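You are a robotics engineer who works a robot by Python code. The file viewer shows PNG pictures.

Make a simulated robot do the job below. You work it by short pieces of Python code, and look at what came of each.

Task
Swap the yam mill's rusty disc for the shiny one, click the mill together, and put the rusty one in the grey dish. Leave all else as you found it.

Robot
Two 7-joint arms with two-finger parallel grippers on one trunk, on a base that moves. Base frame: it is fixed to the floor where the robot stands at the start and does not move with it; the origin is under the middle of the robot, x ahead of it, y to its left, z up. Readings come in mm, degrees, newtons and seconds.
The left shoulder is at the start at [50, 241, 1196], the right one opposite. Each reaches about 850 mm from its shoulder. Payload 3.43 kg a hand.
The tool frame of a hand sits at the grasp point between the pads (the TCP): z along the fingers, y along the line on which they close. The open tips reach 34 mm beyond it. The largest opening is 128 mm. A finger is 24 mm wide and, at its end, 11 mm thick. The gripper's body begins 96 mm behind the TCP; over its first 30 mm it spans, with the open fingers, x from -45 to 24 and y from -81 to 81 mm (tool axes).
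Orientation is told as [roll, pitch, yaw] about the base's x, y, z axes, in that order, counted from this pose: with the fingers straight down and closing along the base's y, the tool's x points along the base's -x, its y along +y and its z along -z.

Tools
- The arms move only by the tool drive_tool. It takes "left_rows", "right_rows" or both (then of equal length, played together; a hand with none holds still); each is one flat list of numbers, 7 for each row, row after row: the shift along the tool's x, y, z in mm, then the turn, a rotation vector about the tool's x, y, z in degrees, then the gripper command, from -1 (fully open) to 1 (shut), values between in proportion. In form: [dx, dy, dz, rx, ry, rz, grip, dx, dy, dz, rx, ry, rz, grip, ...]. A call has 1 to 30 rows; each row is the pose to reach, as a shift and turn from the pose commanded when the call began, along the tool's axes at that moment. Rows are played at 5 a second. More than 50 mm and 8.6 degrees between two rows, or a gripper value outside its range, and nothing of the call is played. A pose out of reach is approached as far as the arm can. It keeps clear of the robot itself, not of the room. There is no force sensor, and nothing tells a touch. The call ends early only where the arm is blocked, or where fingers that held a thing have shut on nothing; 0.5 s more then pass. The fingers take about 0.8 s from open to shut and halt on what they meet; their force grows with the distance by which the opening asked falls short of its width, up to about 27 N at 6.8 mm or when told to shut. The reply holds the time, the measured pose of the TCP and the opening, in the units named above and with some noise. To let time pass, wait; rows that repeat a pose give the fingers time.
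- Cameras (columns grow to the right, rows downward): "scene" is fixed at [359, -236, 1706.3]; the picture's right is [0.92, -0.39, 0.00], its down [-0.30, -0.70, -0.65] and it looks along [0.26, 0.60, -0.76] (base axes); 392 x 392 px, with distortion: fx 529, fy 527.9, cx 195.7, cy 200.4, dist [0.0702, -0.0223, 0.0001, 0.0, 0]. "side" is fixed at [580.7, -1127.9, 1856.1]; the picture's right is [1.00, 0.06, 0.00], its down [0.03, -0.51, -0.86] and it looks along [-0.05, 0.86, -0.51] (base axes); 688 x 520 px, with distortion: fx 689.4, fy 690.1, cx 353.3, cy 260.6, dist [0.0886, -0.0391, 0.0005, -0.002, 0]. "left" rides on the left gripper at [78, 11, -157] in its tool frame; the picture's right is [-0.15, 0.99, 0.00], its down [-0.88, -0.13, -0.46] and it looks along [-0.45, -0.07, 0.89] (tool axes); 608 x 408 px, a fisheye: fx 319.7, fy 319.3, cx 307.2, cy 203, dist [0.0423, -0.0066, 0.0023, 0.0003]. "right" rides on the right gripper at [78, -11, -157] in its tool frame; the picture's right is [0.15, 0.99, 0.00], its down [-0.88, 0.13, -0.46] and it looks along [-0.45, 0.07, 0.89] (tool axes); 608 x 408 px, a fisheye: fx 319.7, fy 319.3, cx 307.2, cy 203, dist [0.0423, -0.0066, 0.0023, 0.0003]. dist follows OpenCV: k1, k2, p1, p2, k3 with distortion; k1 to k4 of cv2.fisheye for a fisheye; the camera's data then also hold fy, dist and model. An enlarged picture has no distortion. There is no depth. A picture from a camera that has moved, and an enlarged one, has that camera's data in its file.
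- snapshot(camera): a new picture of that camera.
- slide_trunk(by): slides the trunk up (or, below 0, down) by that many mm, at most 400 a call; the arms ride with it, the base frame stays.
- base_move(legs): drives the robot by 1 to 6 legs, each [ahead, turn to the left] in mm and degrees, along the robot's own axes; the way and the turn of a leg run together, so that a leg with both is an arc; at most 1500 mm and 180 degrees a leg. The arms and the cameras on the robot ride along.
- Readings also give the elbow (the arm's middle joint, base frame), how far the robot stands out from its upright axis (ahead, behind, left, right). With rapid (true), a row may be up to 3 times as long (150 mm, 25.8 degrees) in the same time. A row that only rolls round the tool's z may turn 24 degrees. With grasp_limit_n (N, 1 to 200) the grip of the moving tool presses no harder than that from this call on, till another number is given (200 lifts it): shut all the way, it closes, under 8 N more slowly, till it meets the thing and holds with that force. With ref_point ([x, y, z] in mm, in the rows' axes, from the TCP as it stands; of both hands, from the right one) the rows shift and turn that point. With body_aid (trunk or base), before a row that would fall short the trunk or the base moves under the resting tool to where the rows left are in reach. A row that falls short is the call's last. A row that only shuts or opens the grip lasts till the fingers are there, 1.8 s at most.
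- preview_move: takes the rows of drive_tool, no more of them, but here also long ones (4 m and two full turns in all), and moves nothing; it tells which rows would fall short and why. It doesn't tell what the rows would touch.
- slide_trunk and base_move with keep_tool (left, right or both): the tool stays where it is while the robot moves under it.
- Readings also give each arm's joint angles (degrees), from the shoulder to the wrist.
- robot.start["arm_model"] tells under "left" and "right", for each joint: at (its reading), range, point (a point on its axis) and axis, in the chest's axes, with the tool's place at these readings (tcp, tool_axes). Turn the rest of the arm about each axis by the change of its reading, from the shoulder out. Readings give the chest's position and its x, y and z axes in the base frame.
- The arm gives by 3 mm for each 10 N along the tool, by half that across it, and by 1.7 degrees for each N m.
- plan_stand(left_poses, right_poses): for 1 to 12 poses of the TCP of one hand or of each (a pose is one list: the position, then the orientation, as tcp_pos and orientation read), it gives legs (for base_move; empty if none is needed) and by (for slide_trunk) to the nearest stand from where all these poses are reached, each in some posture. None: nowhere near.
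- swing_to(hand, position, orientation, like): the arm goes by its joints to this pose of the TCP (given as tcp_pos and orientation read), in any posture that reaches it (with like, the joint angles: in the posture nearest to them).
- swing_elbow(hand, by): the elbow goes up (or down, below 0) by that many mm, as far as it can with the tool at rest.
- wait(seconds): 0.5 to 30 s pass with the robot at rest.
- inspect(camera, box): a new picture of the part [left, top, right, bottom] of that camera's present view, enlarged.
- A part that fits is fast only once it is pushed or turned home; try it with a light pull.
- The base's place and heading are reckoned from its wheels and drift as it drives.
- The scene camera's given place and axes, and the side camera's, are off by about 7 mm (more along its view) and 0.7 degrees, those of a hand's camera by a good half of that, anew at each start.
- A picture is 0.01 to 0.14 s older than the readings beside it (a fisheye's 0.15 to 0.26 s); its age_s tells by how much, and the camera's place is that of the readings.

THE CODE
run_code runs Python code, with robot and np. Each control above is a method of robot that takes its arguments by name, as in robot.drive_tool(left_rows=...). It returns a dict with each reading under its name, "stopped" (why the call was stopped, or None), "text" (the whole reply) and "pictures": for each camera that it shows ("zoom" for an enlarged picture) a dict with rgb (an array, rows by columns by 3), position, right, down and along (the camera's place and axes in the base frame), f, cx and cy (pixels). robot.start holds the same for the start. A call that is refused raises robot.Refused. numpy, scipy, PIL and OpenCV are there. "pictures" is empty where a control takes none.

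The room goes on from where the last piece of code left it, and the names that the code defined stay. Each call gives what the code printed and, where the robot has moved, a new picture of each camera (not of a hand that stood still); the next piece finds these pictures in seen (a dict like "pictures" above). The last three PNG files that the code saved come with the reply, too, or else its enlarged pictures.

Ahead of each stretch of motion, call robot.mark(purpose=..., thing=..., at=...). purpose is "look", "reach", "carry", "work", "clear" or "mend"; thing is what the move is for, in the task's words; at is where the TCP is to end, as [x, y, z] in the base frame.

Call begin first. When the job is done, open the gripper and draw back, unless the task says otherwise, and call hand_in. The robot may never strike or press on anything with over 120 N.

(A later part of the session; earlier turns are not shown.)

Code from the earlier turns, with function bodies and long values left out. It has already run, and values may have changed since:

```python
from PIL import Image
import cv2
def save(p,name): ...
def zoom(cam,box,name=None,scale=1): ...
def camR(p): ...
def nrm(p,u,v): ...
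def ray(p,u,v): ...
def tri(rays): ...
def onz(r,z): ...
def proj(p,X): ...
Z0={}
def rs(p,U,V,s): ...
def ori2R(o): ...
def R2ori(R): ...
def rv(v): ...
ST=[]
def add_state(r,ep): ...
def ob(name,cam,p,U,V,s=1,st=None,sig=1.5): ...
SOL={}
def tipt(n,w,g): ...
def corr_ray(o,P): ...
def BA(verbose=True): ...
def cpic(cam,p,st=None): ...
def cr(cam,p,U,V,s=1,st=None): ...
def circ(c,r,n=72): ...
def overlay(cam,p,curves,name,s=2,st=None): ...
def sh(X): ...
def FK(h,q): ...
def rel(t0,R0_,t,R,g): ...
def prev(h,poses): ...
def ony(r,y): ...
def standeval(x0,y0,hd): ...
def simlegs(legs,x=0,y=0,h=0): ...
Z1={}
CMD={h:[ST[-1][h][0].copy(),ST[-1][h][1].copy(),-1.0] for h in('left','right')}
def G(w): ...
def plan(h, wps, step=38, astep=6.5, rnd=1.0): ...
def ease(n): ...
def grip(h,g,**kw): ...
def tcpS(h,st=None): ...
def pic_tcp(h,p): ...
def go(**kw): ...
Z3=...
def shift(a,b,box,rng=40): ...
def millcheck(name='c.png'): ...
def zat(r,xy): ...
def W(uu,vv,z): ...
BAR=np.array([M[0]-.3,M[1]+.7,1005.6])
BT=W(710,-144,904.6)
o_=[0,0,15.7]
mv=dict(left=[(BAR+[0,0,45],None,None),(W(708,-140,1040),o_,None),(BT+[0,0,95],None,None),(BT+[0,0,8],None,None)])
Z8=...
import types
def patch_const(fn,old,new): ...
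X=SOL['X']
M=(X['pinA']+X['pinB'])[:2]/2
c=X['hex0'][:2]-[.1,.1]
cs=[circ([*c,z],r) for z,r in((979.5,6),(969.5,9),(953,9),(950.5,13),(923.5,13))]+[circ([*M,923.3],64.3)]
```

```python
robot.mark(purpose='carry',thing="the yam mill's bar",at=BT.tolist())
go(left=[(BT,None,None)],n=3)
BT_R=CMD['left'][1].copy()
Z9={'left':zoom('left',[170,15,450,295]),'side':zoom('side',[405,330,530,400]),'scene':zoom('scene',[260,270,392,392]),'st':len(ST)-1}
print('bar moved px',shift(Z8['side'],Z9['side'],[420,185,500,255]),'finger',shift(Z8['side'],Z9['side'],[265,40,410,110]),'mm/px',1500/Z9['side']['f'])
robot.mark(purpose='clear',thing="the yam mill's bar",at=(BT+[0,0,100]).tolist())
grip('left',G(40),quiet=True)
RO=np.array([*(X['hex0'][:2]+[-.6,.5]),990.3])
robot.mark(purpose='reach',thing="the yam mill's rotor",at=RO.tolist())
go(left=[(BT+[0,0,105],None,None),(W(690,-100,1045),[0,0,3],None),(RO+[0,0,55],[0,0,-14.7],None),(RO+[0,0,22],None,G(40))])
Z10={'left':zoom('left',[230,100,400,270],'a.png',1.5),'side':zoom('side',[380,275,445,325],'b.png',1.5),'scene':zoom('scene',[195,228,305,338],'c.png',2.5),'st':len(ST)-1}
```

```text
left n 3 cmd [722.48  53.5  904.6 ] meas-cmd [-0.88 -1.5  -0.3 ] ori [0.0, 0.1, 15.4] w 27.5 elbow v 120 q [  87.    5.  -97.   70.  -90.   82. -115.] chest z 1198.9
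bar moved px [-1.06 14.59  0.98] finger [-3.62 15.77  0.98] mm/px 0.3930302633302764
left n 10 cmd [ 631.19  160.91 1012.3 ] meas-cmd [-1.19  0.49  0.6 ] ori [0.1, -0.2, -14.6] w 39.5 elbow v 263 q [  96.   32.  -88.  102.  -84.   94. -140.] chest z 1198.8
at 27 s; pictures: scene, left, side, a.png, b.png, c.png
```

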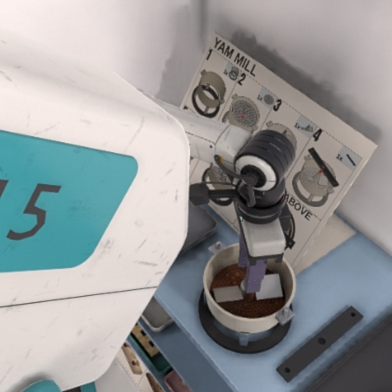

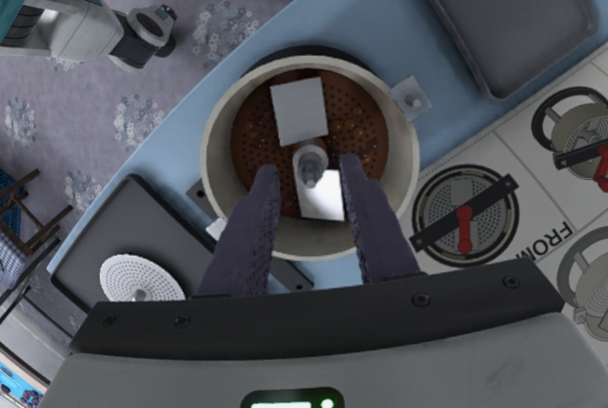

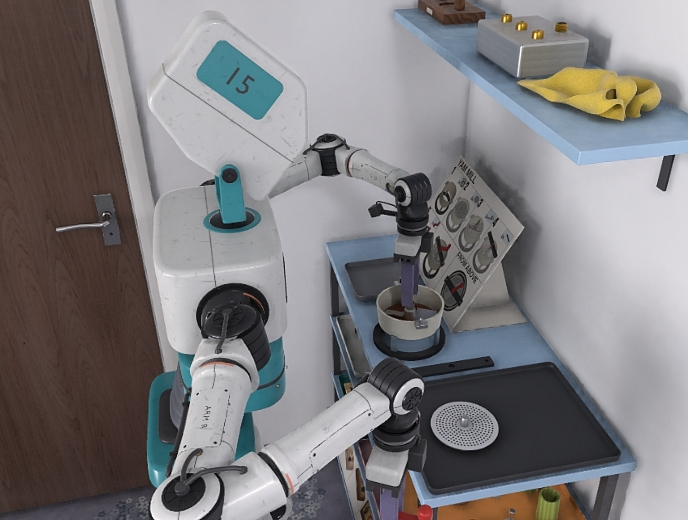

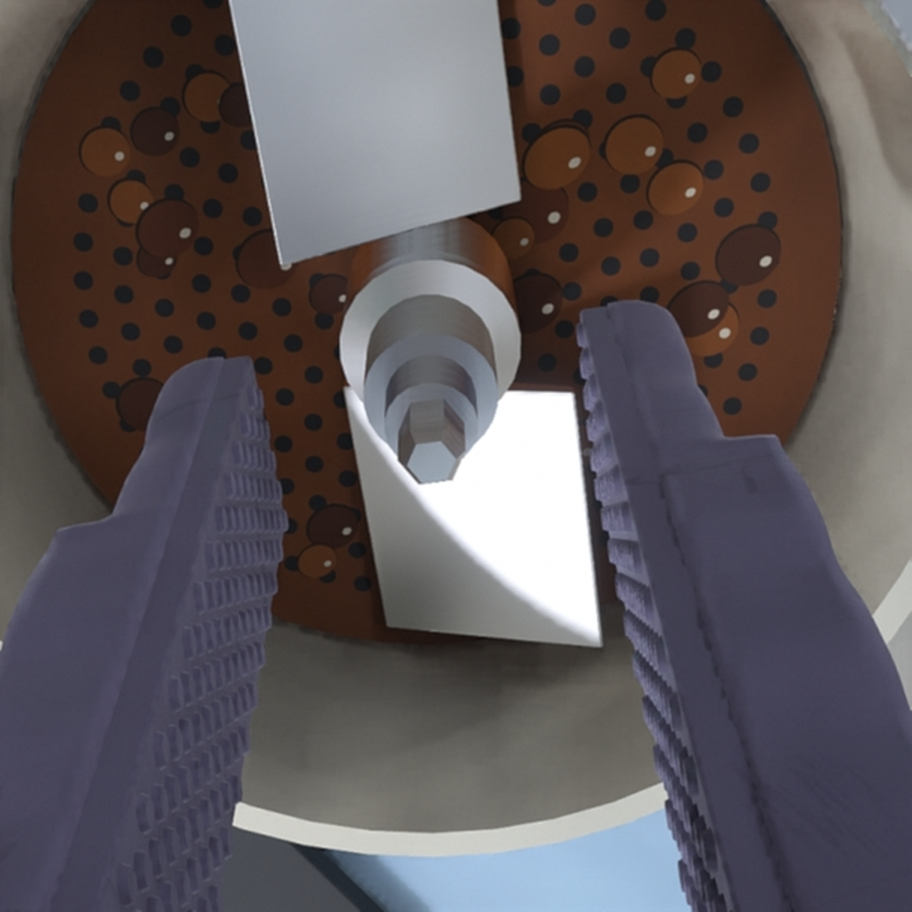

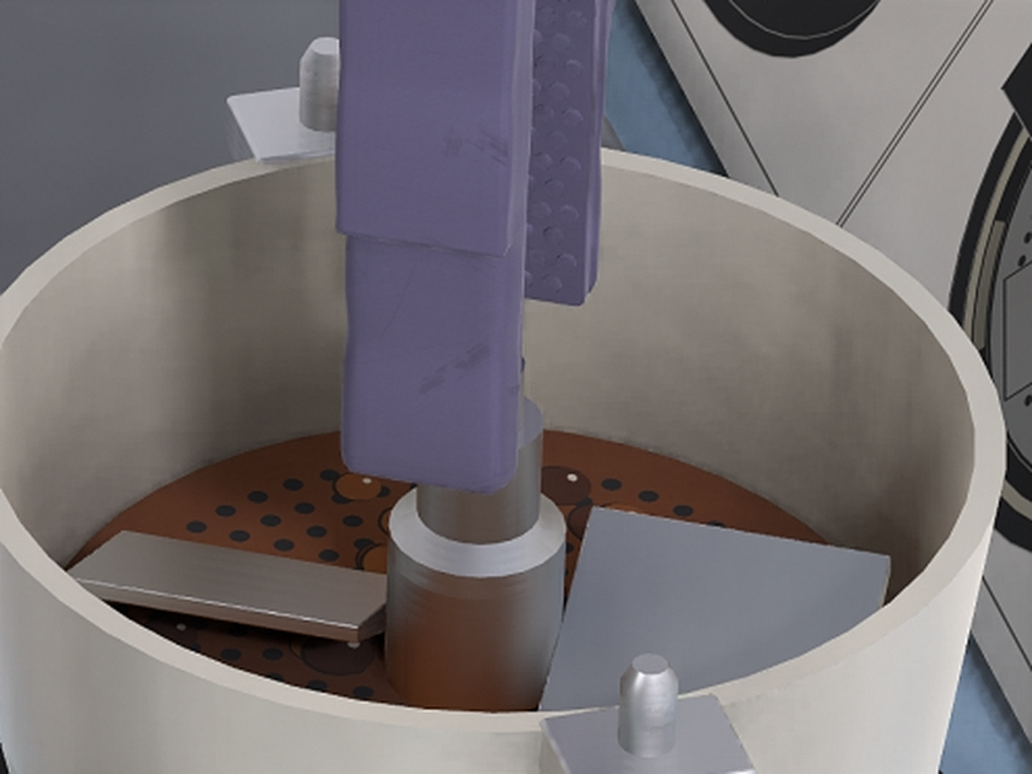

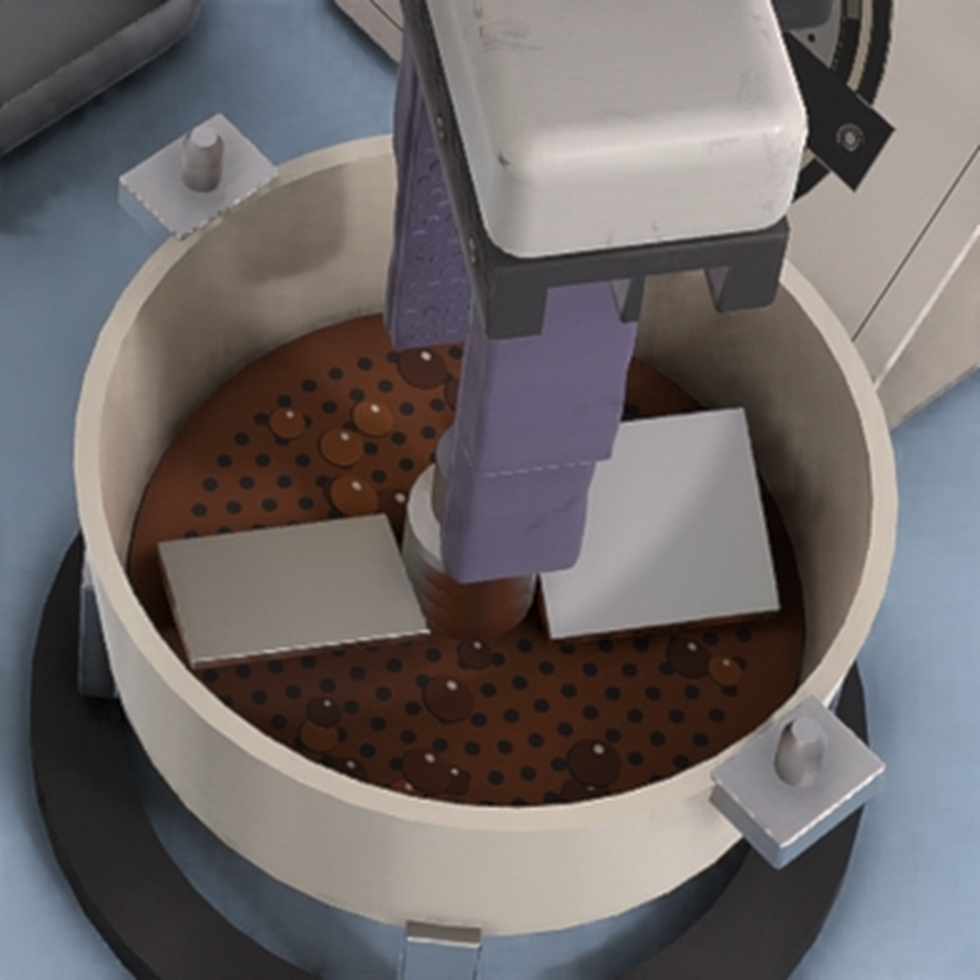

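```python
ob('hex0','left',Z10['left'],433,463,1.5)
for k,a,b,c_ in (('r2',(520,199),None,(345,498)),('r3',(283,264),(337,590),(404,656)),('r5',(600,646),(1003,502),(838,352)),('r6',(574,393),(630,439),None),('r7',(387,626),None,(886,628)),('r8',(344,388),None,(574,668))):
    ob(k,'left',Z10['left'],*a,1.5)
    if b: ob(k,'side',Z8['rot'],*b,1.5,sig=2)
    if c_: ob(k,'scene',Z8['rotS'],*c_,2.5)
ob('T:left:+:-:i','side',Z10['side'],583,307,1.5,sig=2); ob('T:left:+:+:i','scene',Z10['scene'],394,350,2.5,sig=2)
import io,contextlib
def BAq():
    with contextlib.redirect_stdout(io.StringIO()) as b: BA(False)
    for l in b.getvalue().splitlines():
        if float(l.split()[-1])>3.2: print(l)
    return SOL['X']
X=BAq(); t,R=tcpS('left'); print(X['hex0'],'tcp',t,R2ori(R),'tips',t+R@[0,0,34],'R hand',ST[-1]['right'][0]-CMD['right'][0])
for k in('r2','r3','r5','r6','r7','r8'): print(k,X[k])
d=(X['r5']-X['r6'])+(X['r7']-X['r8']); print('blade yaw',np.degrees(np.arctan2(d[1],d[0])))
e=X['hex0'][:2]-(t+R@[0,0,34])[:2]; print('err',e)
if np.linalg.norm(e)<3:
    RO=np.array([*(CMD['left'][0][:2]+.5*e),990.3])
    robot.mark(purpose='reach',thing="the yam mill's rotor",at=RO.tolist())
    go(left=[(RO,None,G(30))],n=4)
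    grip('left',1); RO_R=CMD['left'][1].copy()
    Z11={'left':zoom('left',[215,65,405,265],'a.png',1.5),'side':zoom('side',[380,275,445,325],'b.png',1.5),'scene':zoom('scene',[195,228,305,338]),'st':len(ST)-1}
```

```text
big T:left:+:+:i side 9 4.2
[631.81 160.91 990.08] tcp [ 630.21  160.21 1012.82] [  0.11  -0.31 -14.59] tips [630.4  160.22 978.82] R hand [-1.   1.  -1.6]
r2 [623.04 179.39 926.96]
r3 [614.21 145.21 942.88]
r5 [692.61 165.47 942.81]
r6 [649.2  176.98 942.99]
r7 [683.74 131.08 926.67]
r8 [640.51 142.29 926.9 ]
blade yaw -14.692483671552925
err [1.41 0.69]
left n 4 cmd [631.9  161.26 990.3 ] meas-cmd [-0.5  -0.16 -0.8 ] ori [0.0, -0.1, -14.6] w 31.5 elbow v 259 q [  93.   32.  -89.  102.  -87.   92. -140.] chest z 1198.8
left n 1 cmd [631.9  161.26 990.3 ] meas-cmd [-0.5  -0.26 -0.8 ] ori [0.0, -0.1, -14.6] w 17.1 elbow v 259 q [  93.   32.  -89.  102.  -87.   92. -140.] chest z 1198.8
at 29 s; pictures: scene, left, side, a.png, b.png
```

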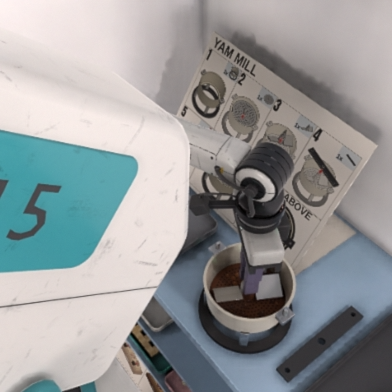

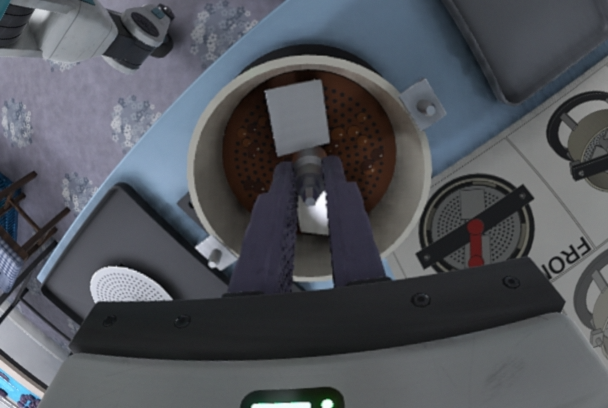

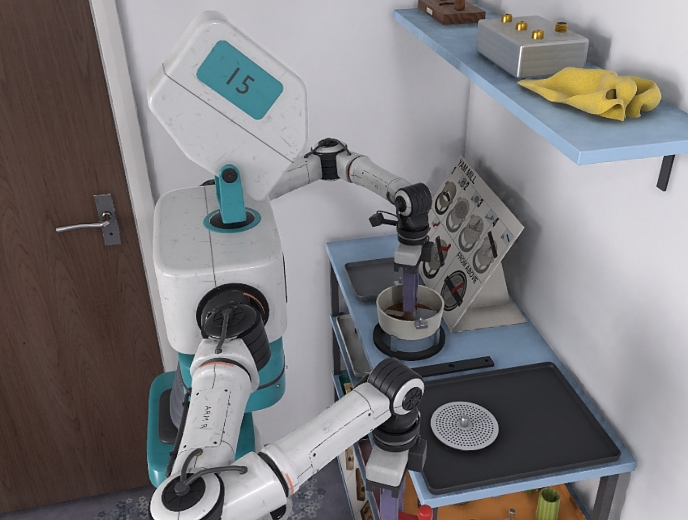

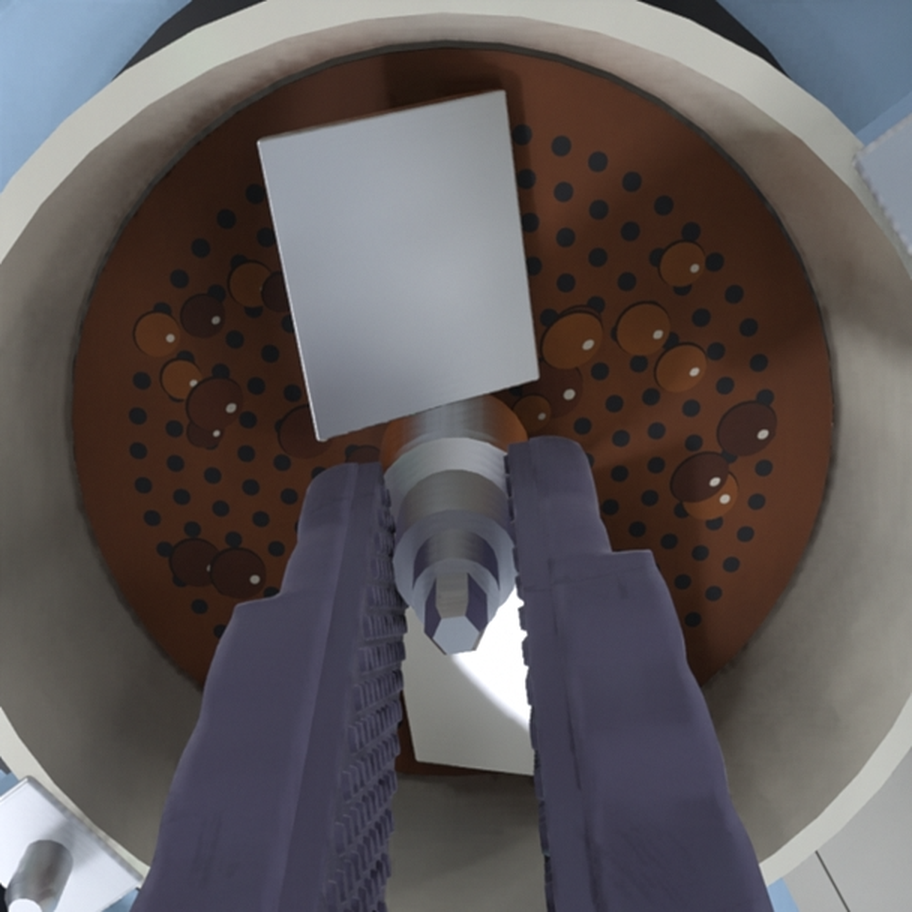

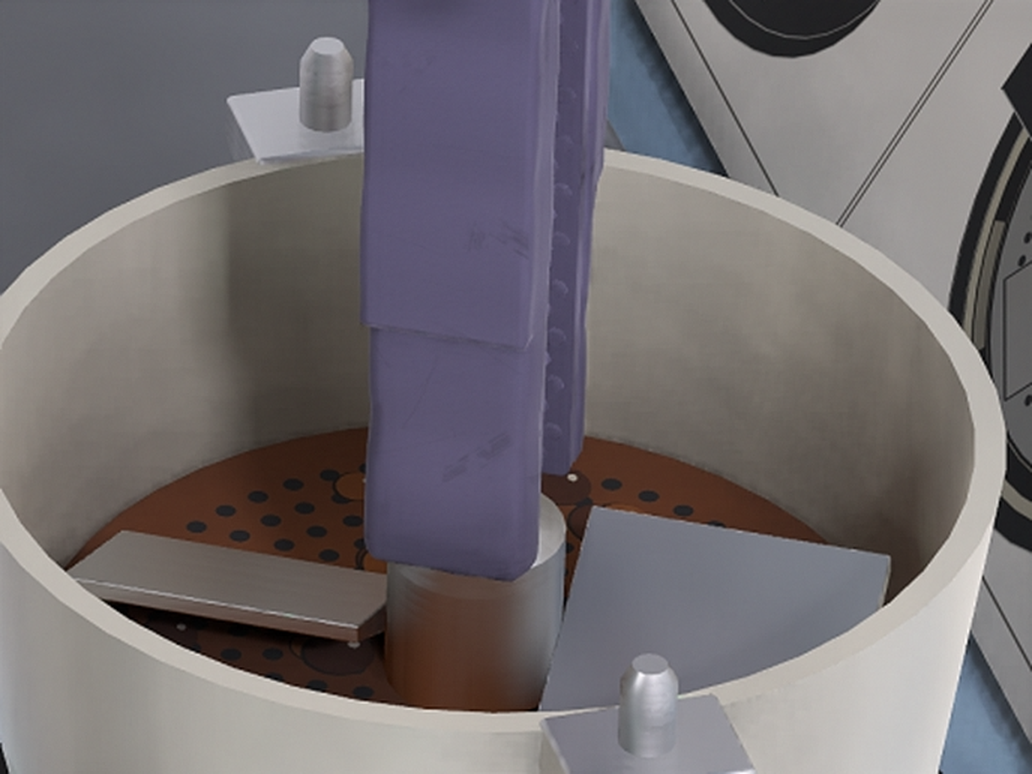

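```python
robot.mark(purpose='work',thing="the yam mill's rotor",at=(RO+[0,0,27]).tolist())
go(left=[(RO+[0,0,27],None,None)],n=6)
Z12={'left':zoom('left',[215,65,405,265],'a.png',1.5),'side':zoom('side',[380,275,445,325],'b.png',1.5),'scene':zoom('scene',[195,228,305,338]),'st':len(ST)-1}; millcheck();
```

```text
left n 6 cmd [ 631.9   161.26 1017.3 ] meas-cmd [ 0.8  -0.66 -1.9 ] ori [0.0, -0.1, -14.6] w 17.1 elbow v 257 q [  96.   32.  -88.  101.  -84.   94. -141.] chest z 1198.8
mill shift px (0.35 mm each) [-0.01 -0.01  1.  ] [ 0.   -0.01  1.  ]
at 30 s; pictures: scene, left, side, a.png, b.png, c.png
```

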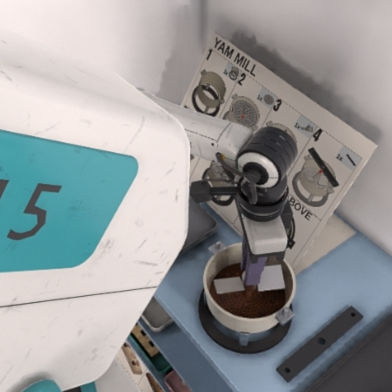

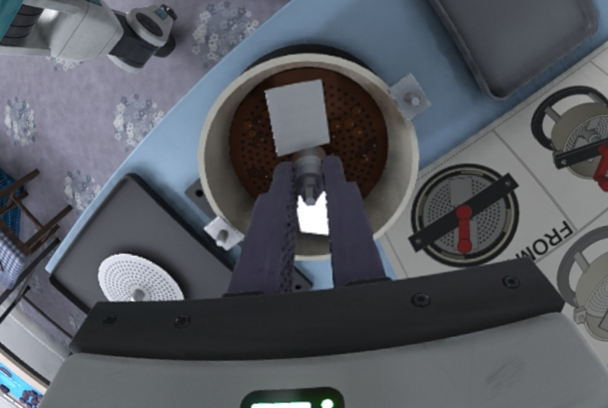

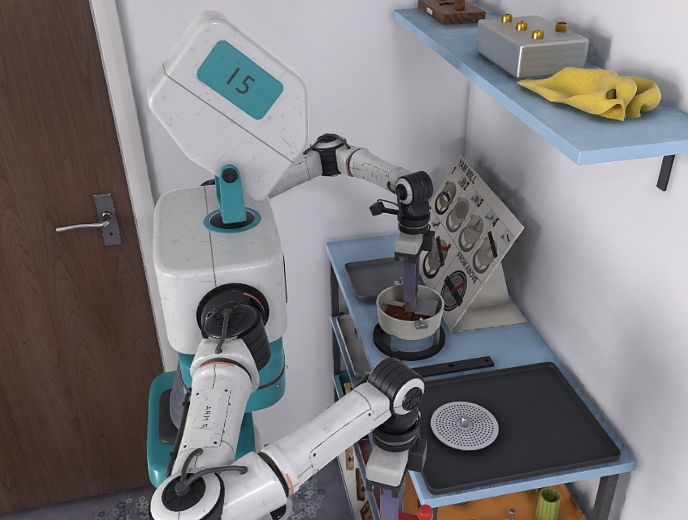

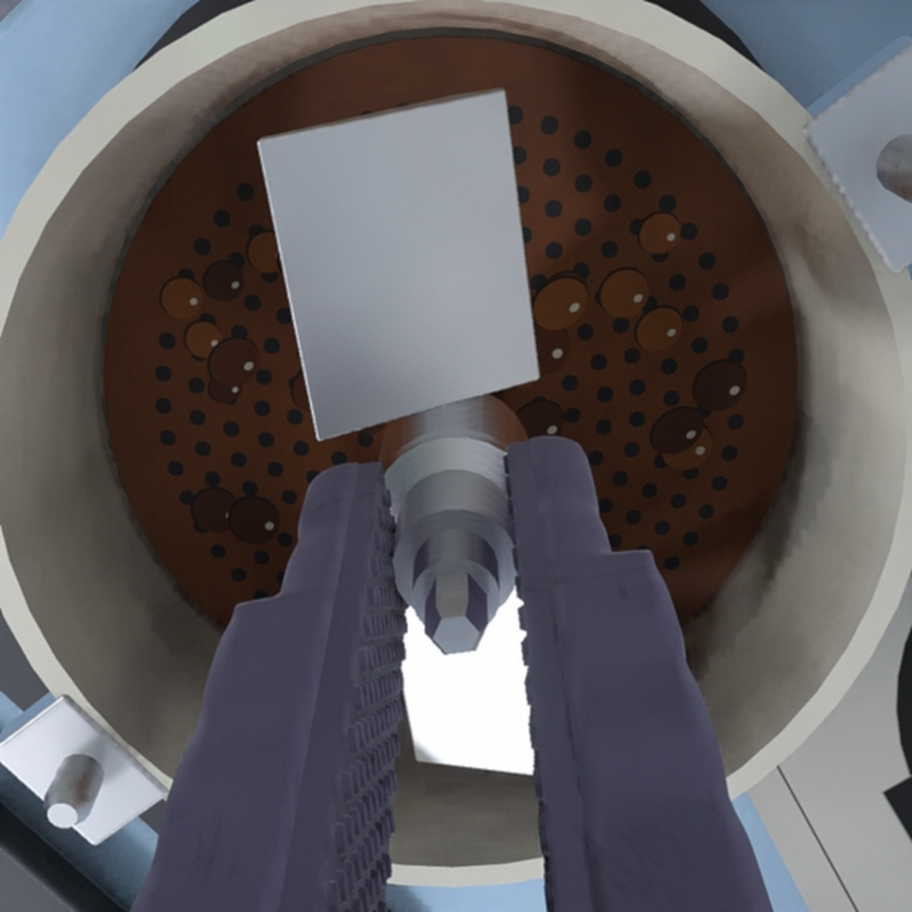

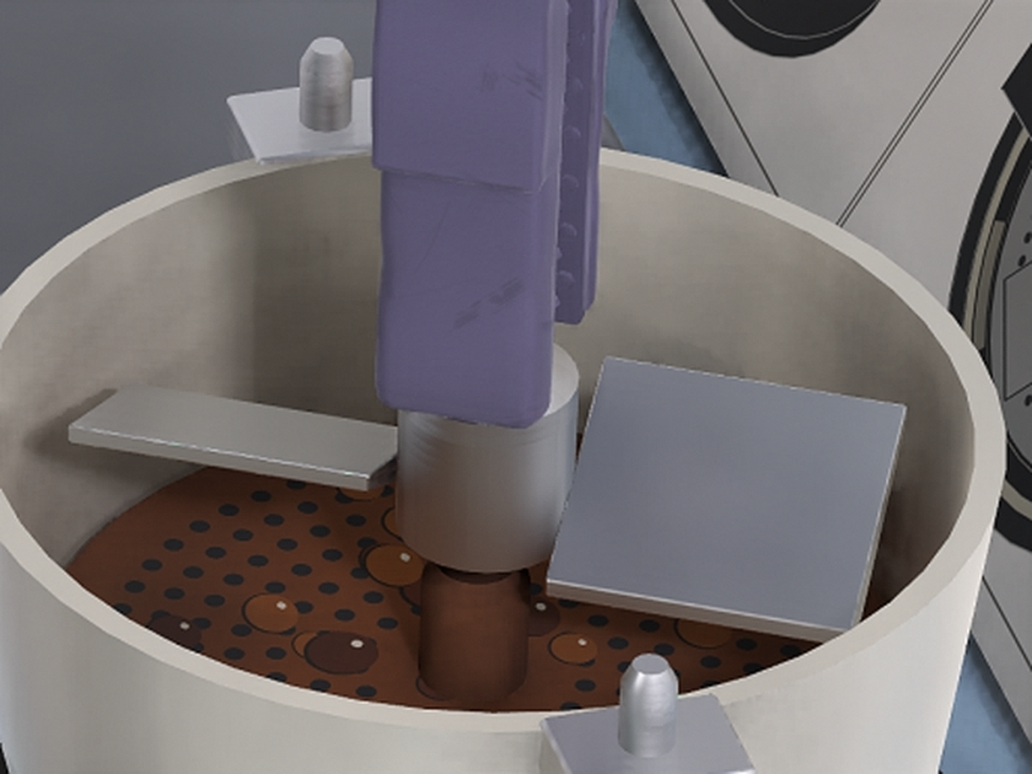

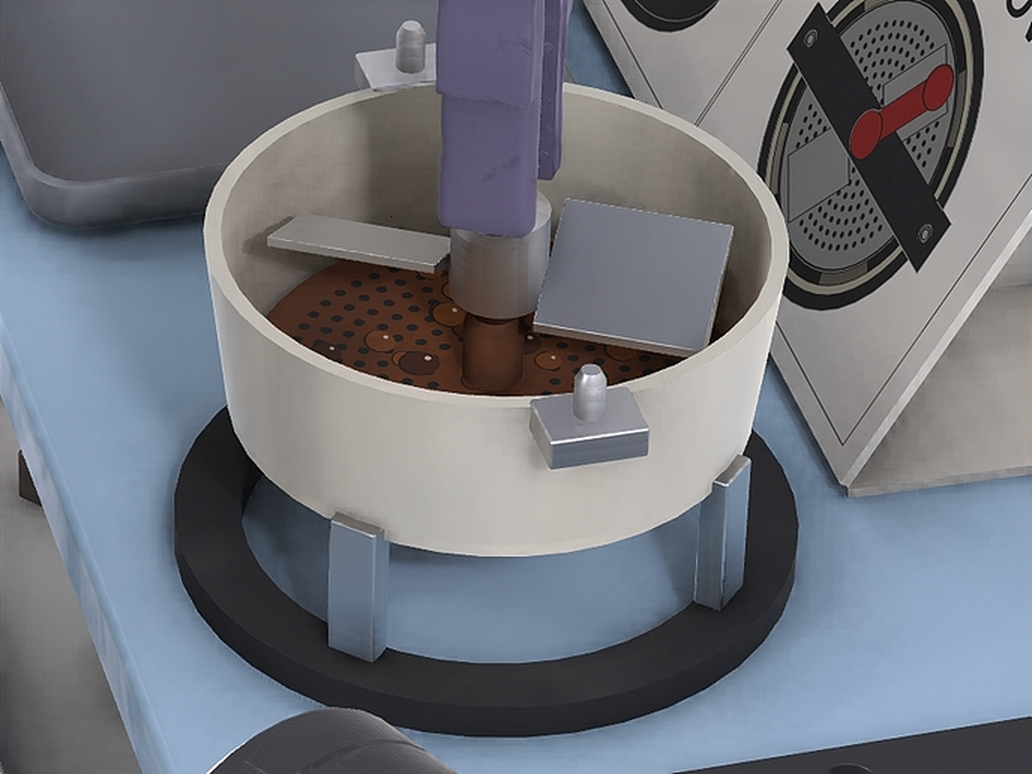

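```python
RT=W(775,-99,936.2)
mv=dict(left=[(RO+[0,0,80],None,None),(W(775,-99,1066),[0,0,15.7],None),(RT+[0,0,7],None,None)])
if go(**mv,preview=True):
    robot.mark(purpose='carry',thing="the yam mill's rotor",at=RT.tolist())
    go(**mv,step=34)
    go(left=[(RT,None,None)],n=3); RT_R=CMD['left'][1].copy()
    Z13={'left':zoom('left',[215,65,405,265],'a.png',1.5),'side':zoom('side',[430,305,530,380],'b.png',1.5),'peg':zoom('side',[385,285,438,325]),'pegS':zoom('scene',[210,250,290,320]),'st':len(ST)-1}
    Image.fromarray(np.hstack([Z13['peg']['rgb'],cv2.resize(Z13['pegS']['rgb'],(516,516))])).save('c.png')
    print('in hand',shift(Z12['left'],Z13['left'],[275,340,335,440]))
```

```text
11 rows: every row is in reach
left n 11 cmd [772.88 114.41 943.2 ] meas-cmd [-0.18 -0.81 -0.8 ] ori [0.1, 0.0, 15.9] w 17.1 elbow v 115 q [  90.    5.  -94.   55.  -88.   87. -130.] chest z 1196.1
left n 3 cmd [772.88 114.41 936.2 ] meas-cmd [-0.18 -0.61 -1.4 ] ori [0.1, 0.0, 15.9] w 17.1 elbow v 117 q [  89.    4.  -94.   55.  -88.   86. -130.] chest z 1196.1
in hand [-0.04  0.08  0.96]
at 34 s; pictures: scene, left, side, a.png, b.png, c.png
```

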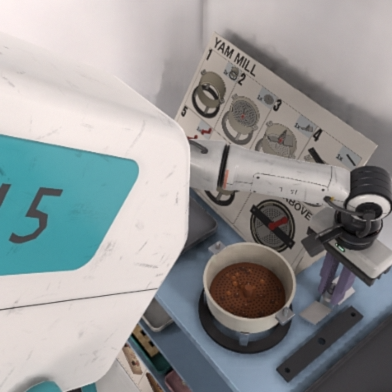

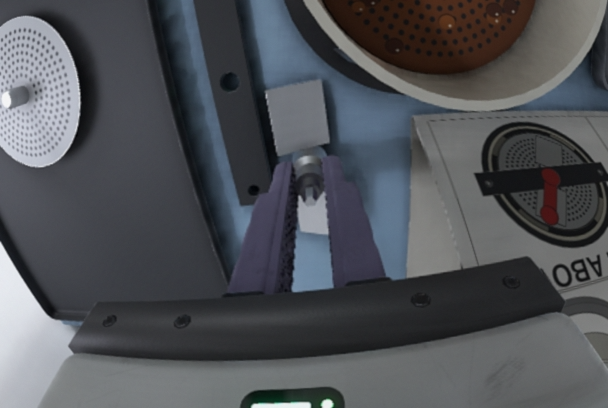

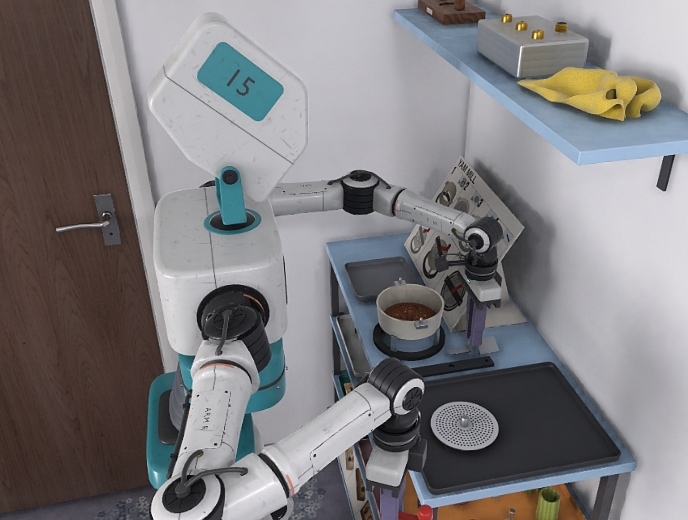

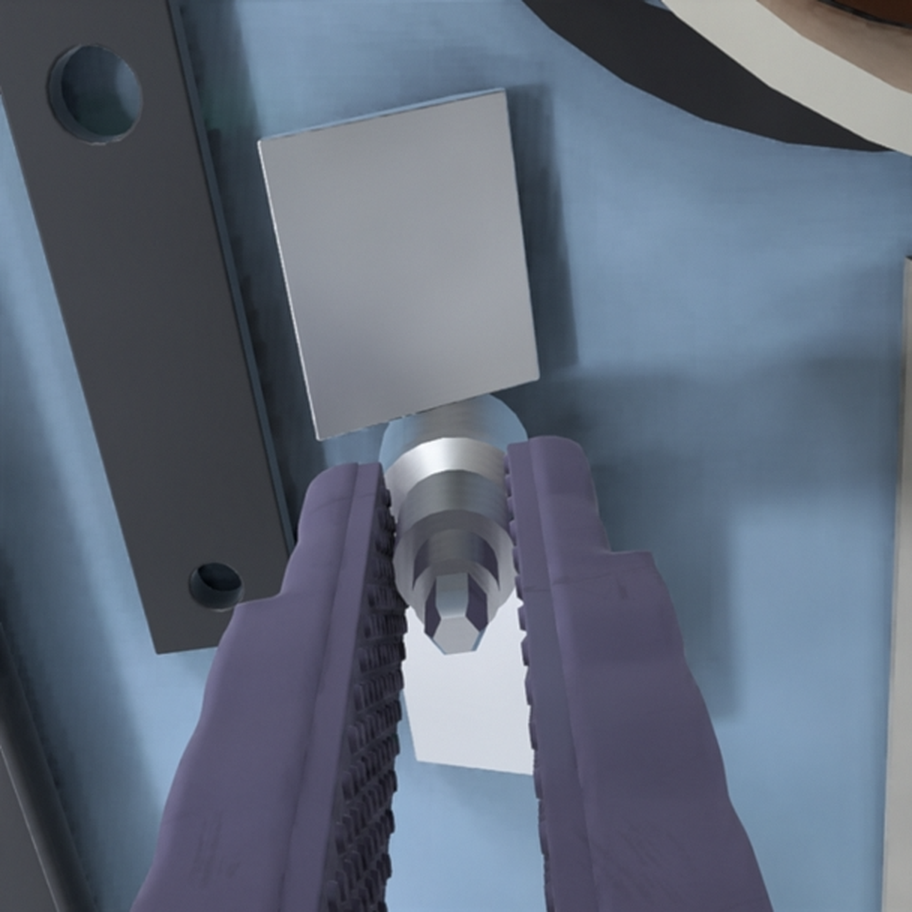

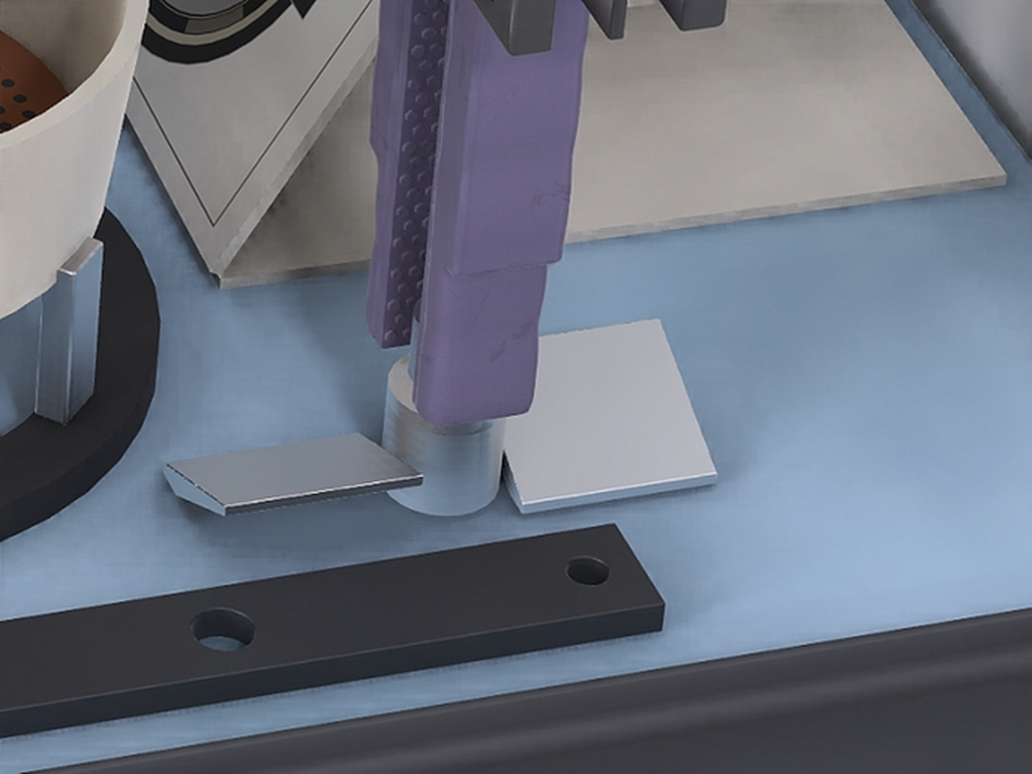

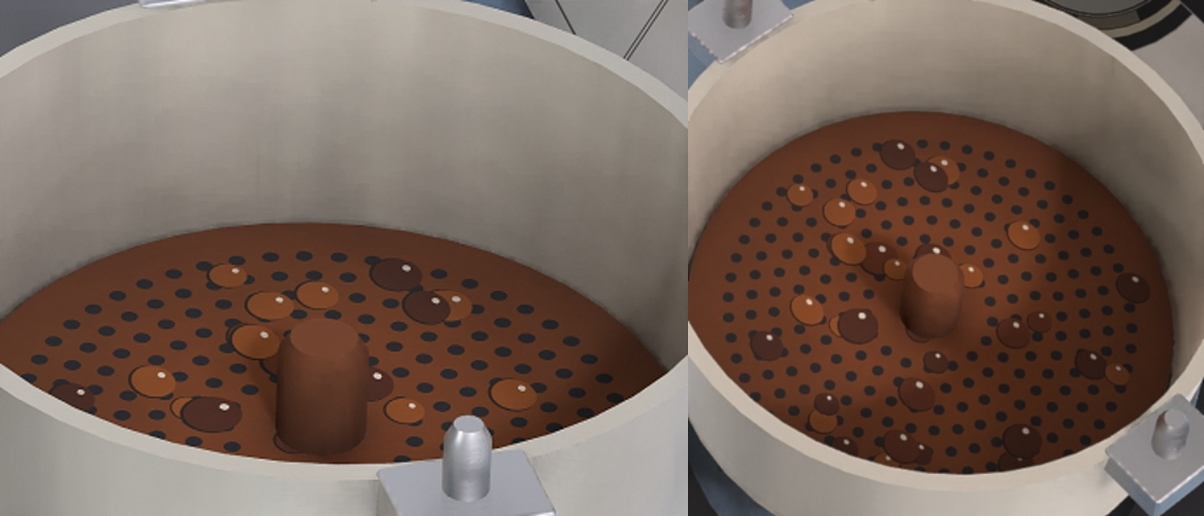

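```python
ob('t3','left',Z13['left'],318,440,1.5); ob('t3','side',Z13['side'],423,477,1.5)
ob('t1','left',Z13['left'],504,91,1.5); ob('t1','side',Z13['side'],165,463,1.5)
ob('t7','left',Z13['left'],416,760,1.5); ob('t7','side',Z13['side'],717,473,1.5)
ob('tbC','left',Z13['left'],96,93,1.5); ob('tbC','side',Z13['side'],223,629,1.5)
ob('tbA','left',Z13['left'],216,586,1.5); ob('tbA','side',Z13['side'],588,571,1.5)
ob('rpeg','side',Z13['peg'],324,338,1); ob('rpeg','scene',Z13['pegS'],935-688,272,516/392)
X=BAq()
for k in('t1','t3','t7','tbC','tbA','rpeg','peg','r2','r3','r7','barA_l'): print(k,X[k])
print(tcpS('left')[0])
def rect(c,a,b,z): return np.array([W(c[0]+i*a,c[1]+j*b,z) for i,j in((1,1),(1,-1),(-1,-1),(-1,1),(1,1))])
DC=(651,236)
overlay('side',Z1['sideF'],[rect(DC,79,79,888),rect(DC,79,79,870)],'a.png',1.5)
overlay('scene',Z0['sceneS'],[rect(DC,79,79,888),rect(DC,79,79,870)],'b.png',2.5)
```

```text
big T:left:+:+:i side 9 4.2
t1 [714.02 113.42 873.39]
t3 [767.16  91.26 888.85]
t7 [834.18 114.68 873.31]
tbC [722.    53.04 877.02]
tbA [800.98  75.16 876.9 ]
rpeg [631.86 160.69 944.25]
peg [ 733.12 -130.78  903.78]
r2 [622.96 179.38 926.99]
r3 [614.14 145.21 942.91]
r7 [683.65 131.09 926.67]
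barA_l [593.22 247.22 978.14]
[773.22 113.78 934.82]
at 34 s; pictures: a.png, b.png
```

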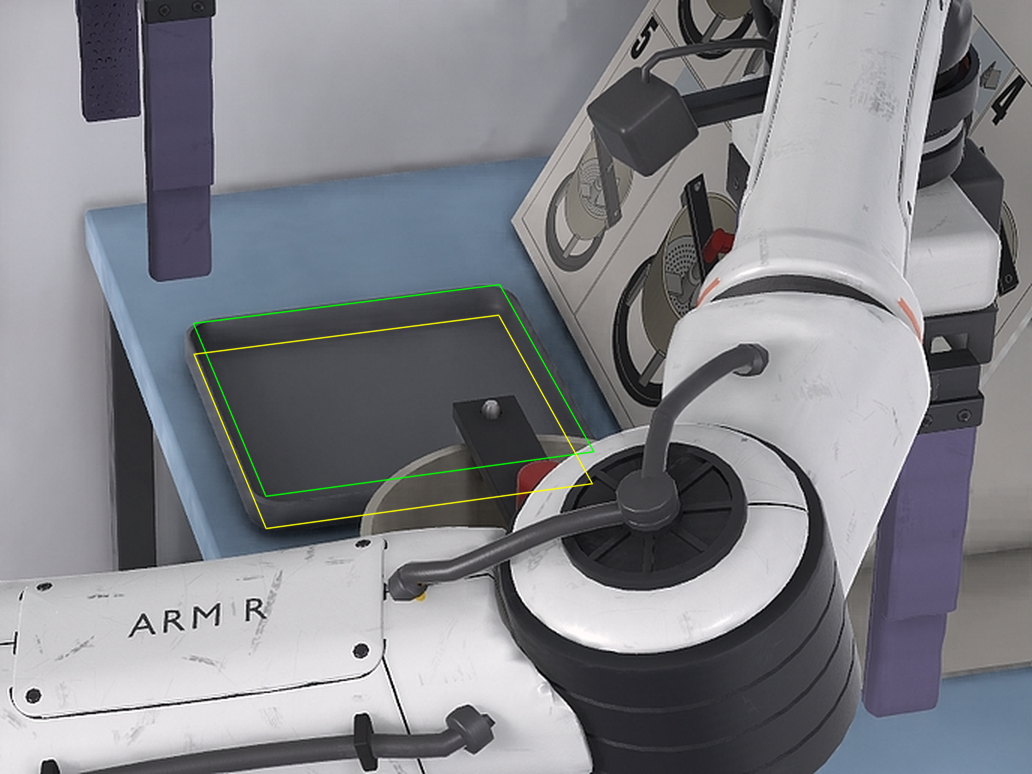

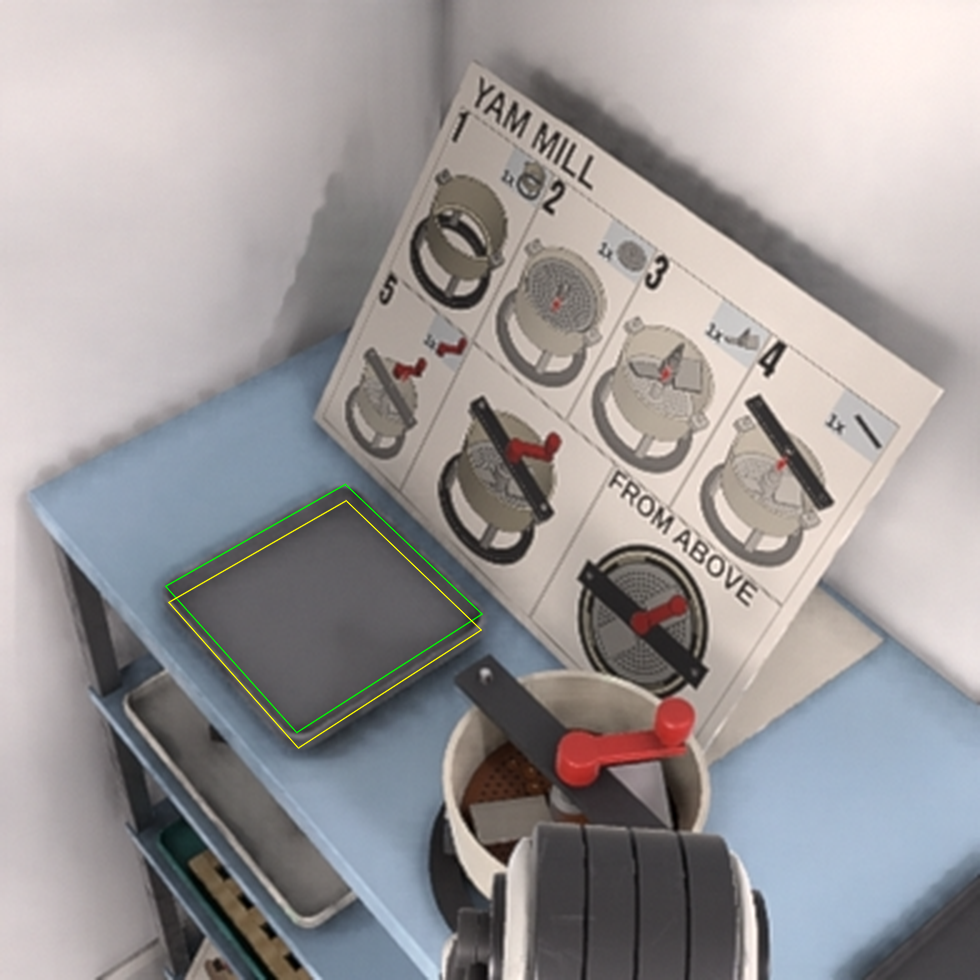

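```python
robot.mark(purpose='clear',thing="the yam mill's rotor",at=(RT+[0,0,80]).tolist())
grip('left',G(36),quiet=True)
RD=np.array([*(X['rpeg'][:2]+[.3,.4]),961.2])
robot.mark(purpose='reach',thing="rusty disc",at=RD.tolist())
go(left=[(RT+[0,0,88],None,None),(RD+[0,0,68],None,None),(RD+[0,0,20],None,None)],quiet=True)
Z14={'left':zoom('left',[215,65,405,265],'a.png',1.5),'side':zoom('side',[430,305,530,380],'b.png',1.5),'st':len(ST)-1}
print('rotor shift',shift(Z13['side'],Z14['side'],[100,295,170,350]),shift(Z13['side'],Z14['side'],[420,200,490,335]))
t,R,w=ST[-1]['left']; print(t-CMD['left'][0])
if np.linalg.norm(t[:2]-X['rpeg'][:2])<2.5:
    go(left=[(RD,None,G(28))],n=4)
    grip('left',1)
    Z15={'left':zoom('left',[215,65,405,265],'a.png',1.5),'side':zoom('side',[380,275,445,325],'c.png',1.5),'st':len(ST)-1}
```

```text
rotor shift [-0.84  3.93  0.97] [-0.78  3.11  0.98]
[-0.26 -0.39 -1.2 ]
left n 4 cmd [632.16 161.09 961.2 ] meas-cmd [-0.86 -0.79 -1.8 ] ori [0.2, 0.0, 15.9] w 29.2 elbow v 254 q [  93.   32.  -94.  102.  -88.   88. -110.] chest z 1195.8
left n 1 cmd [632.16 161.09 961.2 ] meas-cmd [-0.96 -0.89 -1.9 ] ori [0.2, 0.0, 15.9] w 15.4 elbow v 254 q [  93.   32.  -94.  102.  -88.   88. -110.] chest z 1195.8
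at 39 s; pictures: scene, left, side, b.png, a.png, c.png
```

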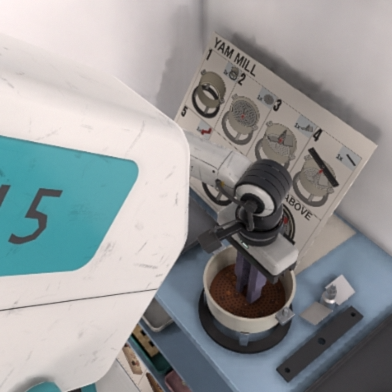

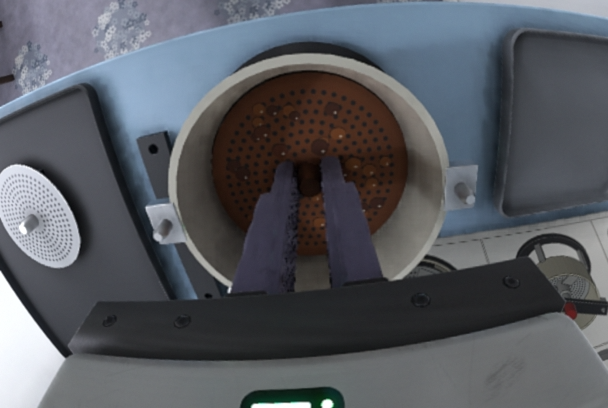

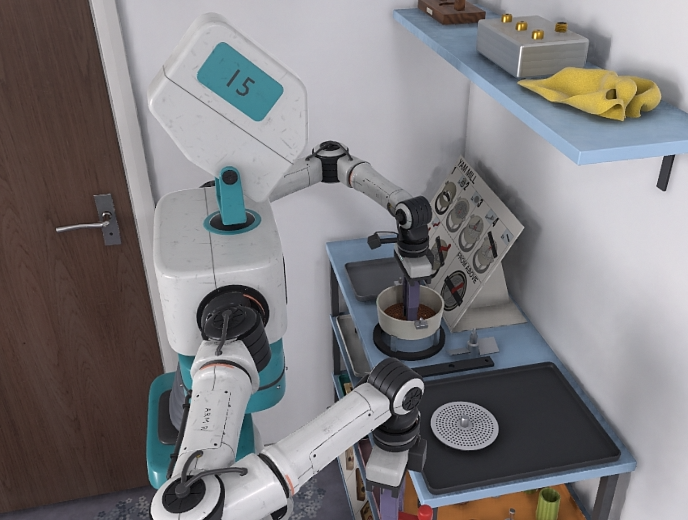

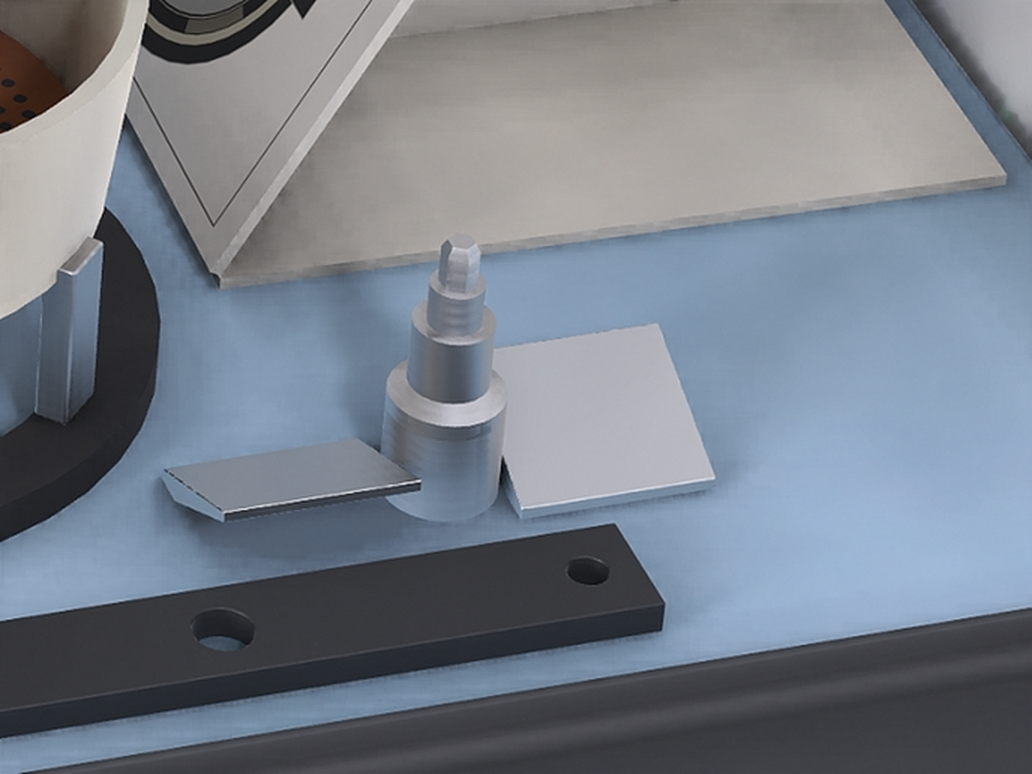

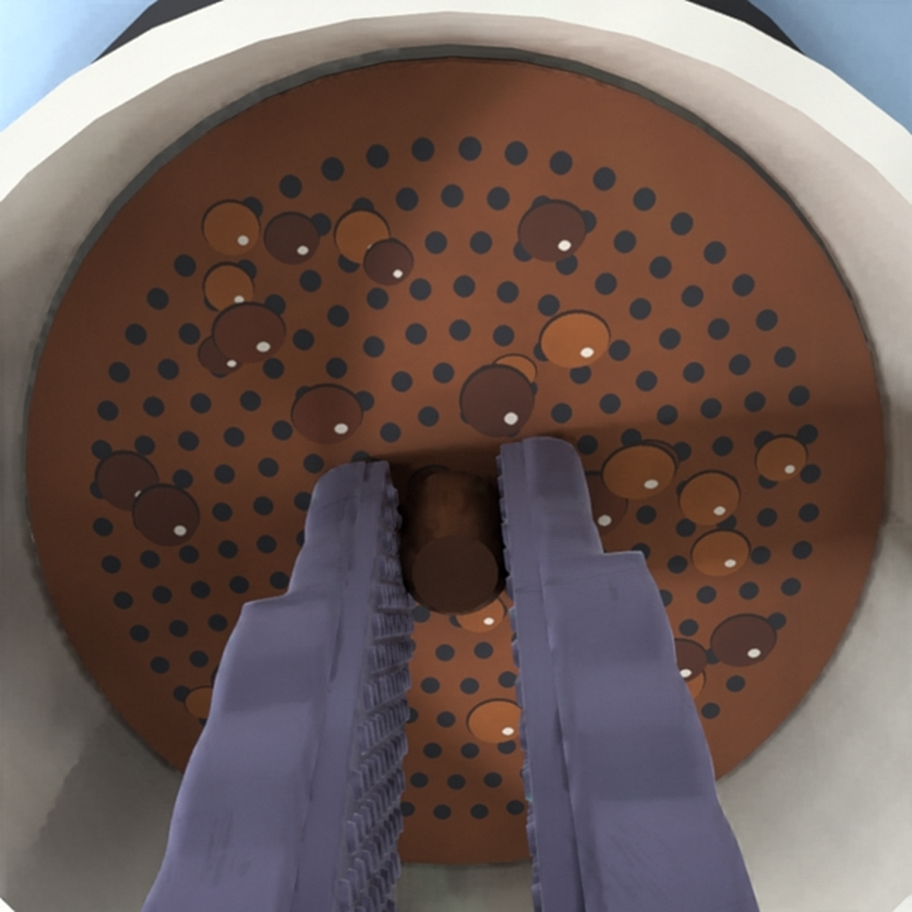

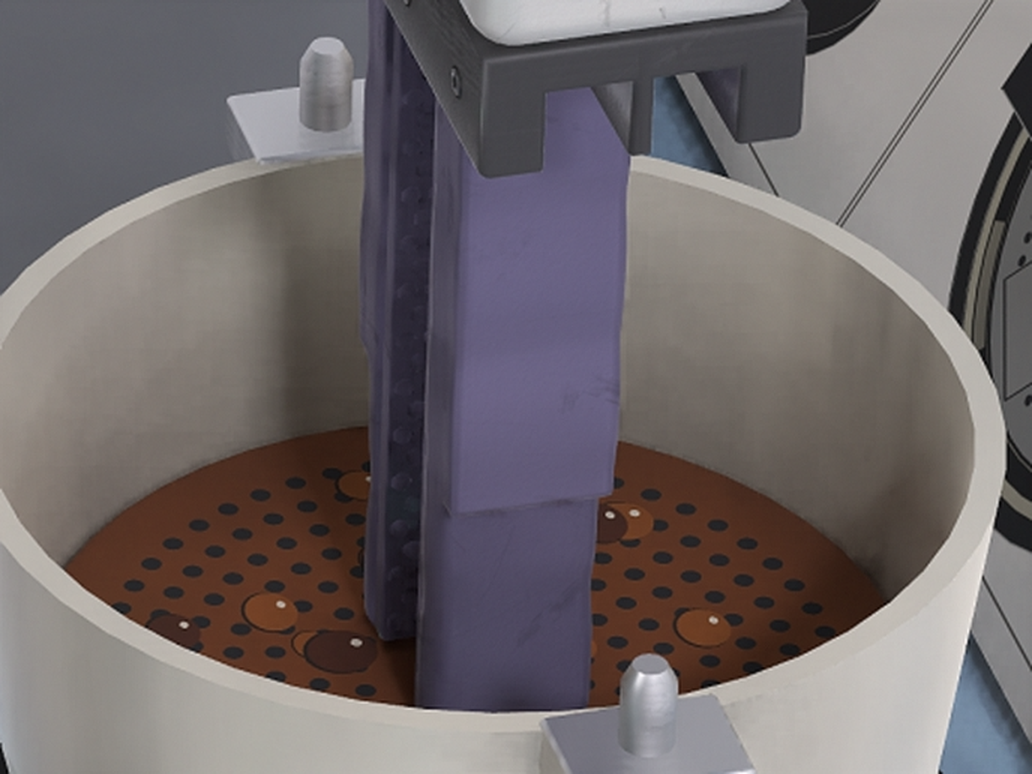

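```python
robot.mark(purpose='work',thing="rusty disc",at=(RD+[0,0,10]).tolist())
go(left=[(RD+[0,0,10],None,None)],n=4)
p=millcheck(); sft=shift(Z3['side'],p,[205,330,275,450]); q=zoom('left',[215,65,405,265]); ih=shift(Z15['left'],q,[120,120,480,270]); print('in hand',ih)
DD=W(651,234,912.3)
mv=dict(left=[(RD+[0,0,88],None,None),(DD+[0,0,133],None,None),(DD+[0,0,8],None,None)])
if np.abs(sft[:2]).max()<1 and np.abs(ih[:2]).max()<4 and go(**mv,preview=True):
    robot.mark(purpose='carry',thing="rusty disc",at=DD.tolist())
    go(**mv,step=36)
    Z16={'left':zoom('left',[160,25,460,300],'a.png',1.5),'side':zoom('side',[335,240,435,315],'b.png',1.5),'st':len(ST)-1}
```

```text
left n 4 cmd [632.16 161.09 971.2 ] meas-cmd [-0.36 -1.29 -1.8 ] ori [0.2, 0.0, 15.9] w 15.4 elbow v 257 q [  94.   32.  -93.  102.  -87.   88. -110.] chest z 1195.8
mill shift px (0.35 mm each) [-0.01 -0.01  1.  ] [-0.01 -0.01  1.  ]
in hand [-0.03 -0.01  0.94]
14 rows: every row is in reach
left n 14 cmd [563.39 401.43 920.3 ] meas-cmd [ 0.41 -1.23 -1.9 ] ori [0.2, 0.0, 15.9] w 15.4 elbow v 386 q [  88.   66.  -95.  102.  -92.   84. -145.] chest z 1192.2
at 43 s; pictures: scene, left, side, c.png, a.png, b.png
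```

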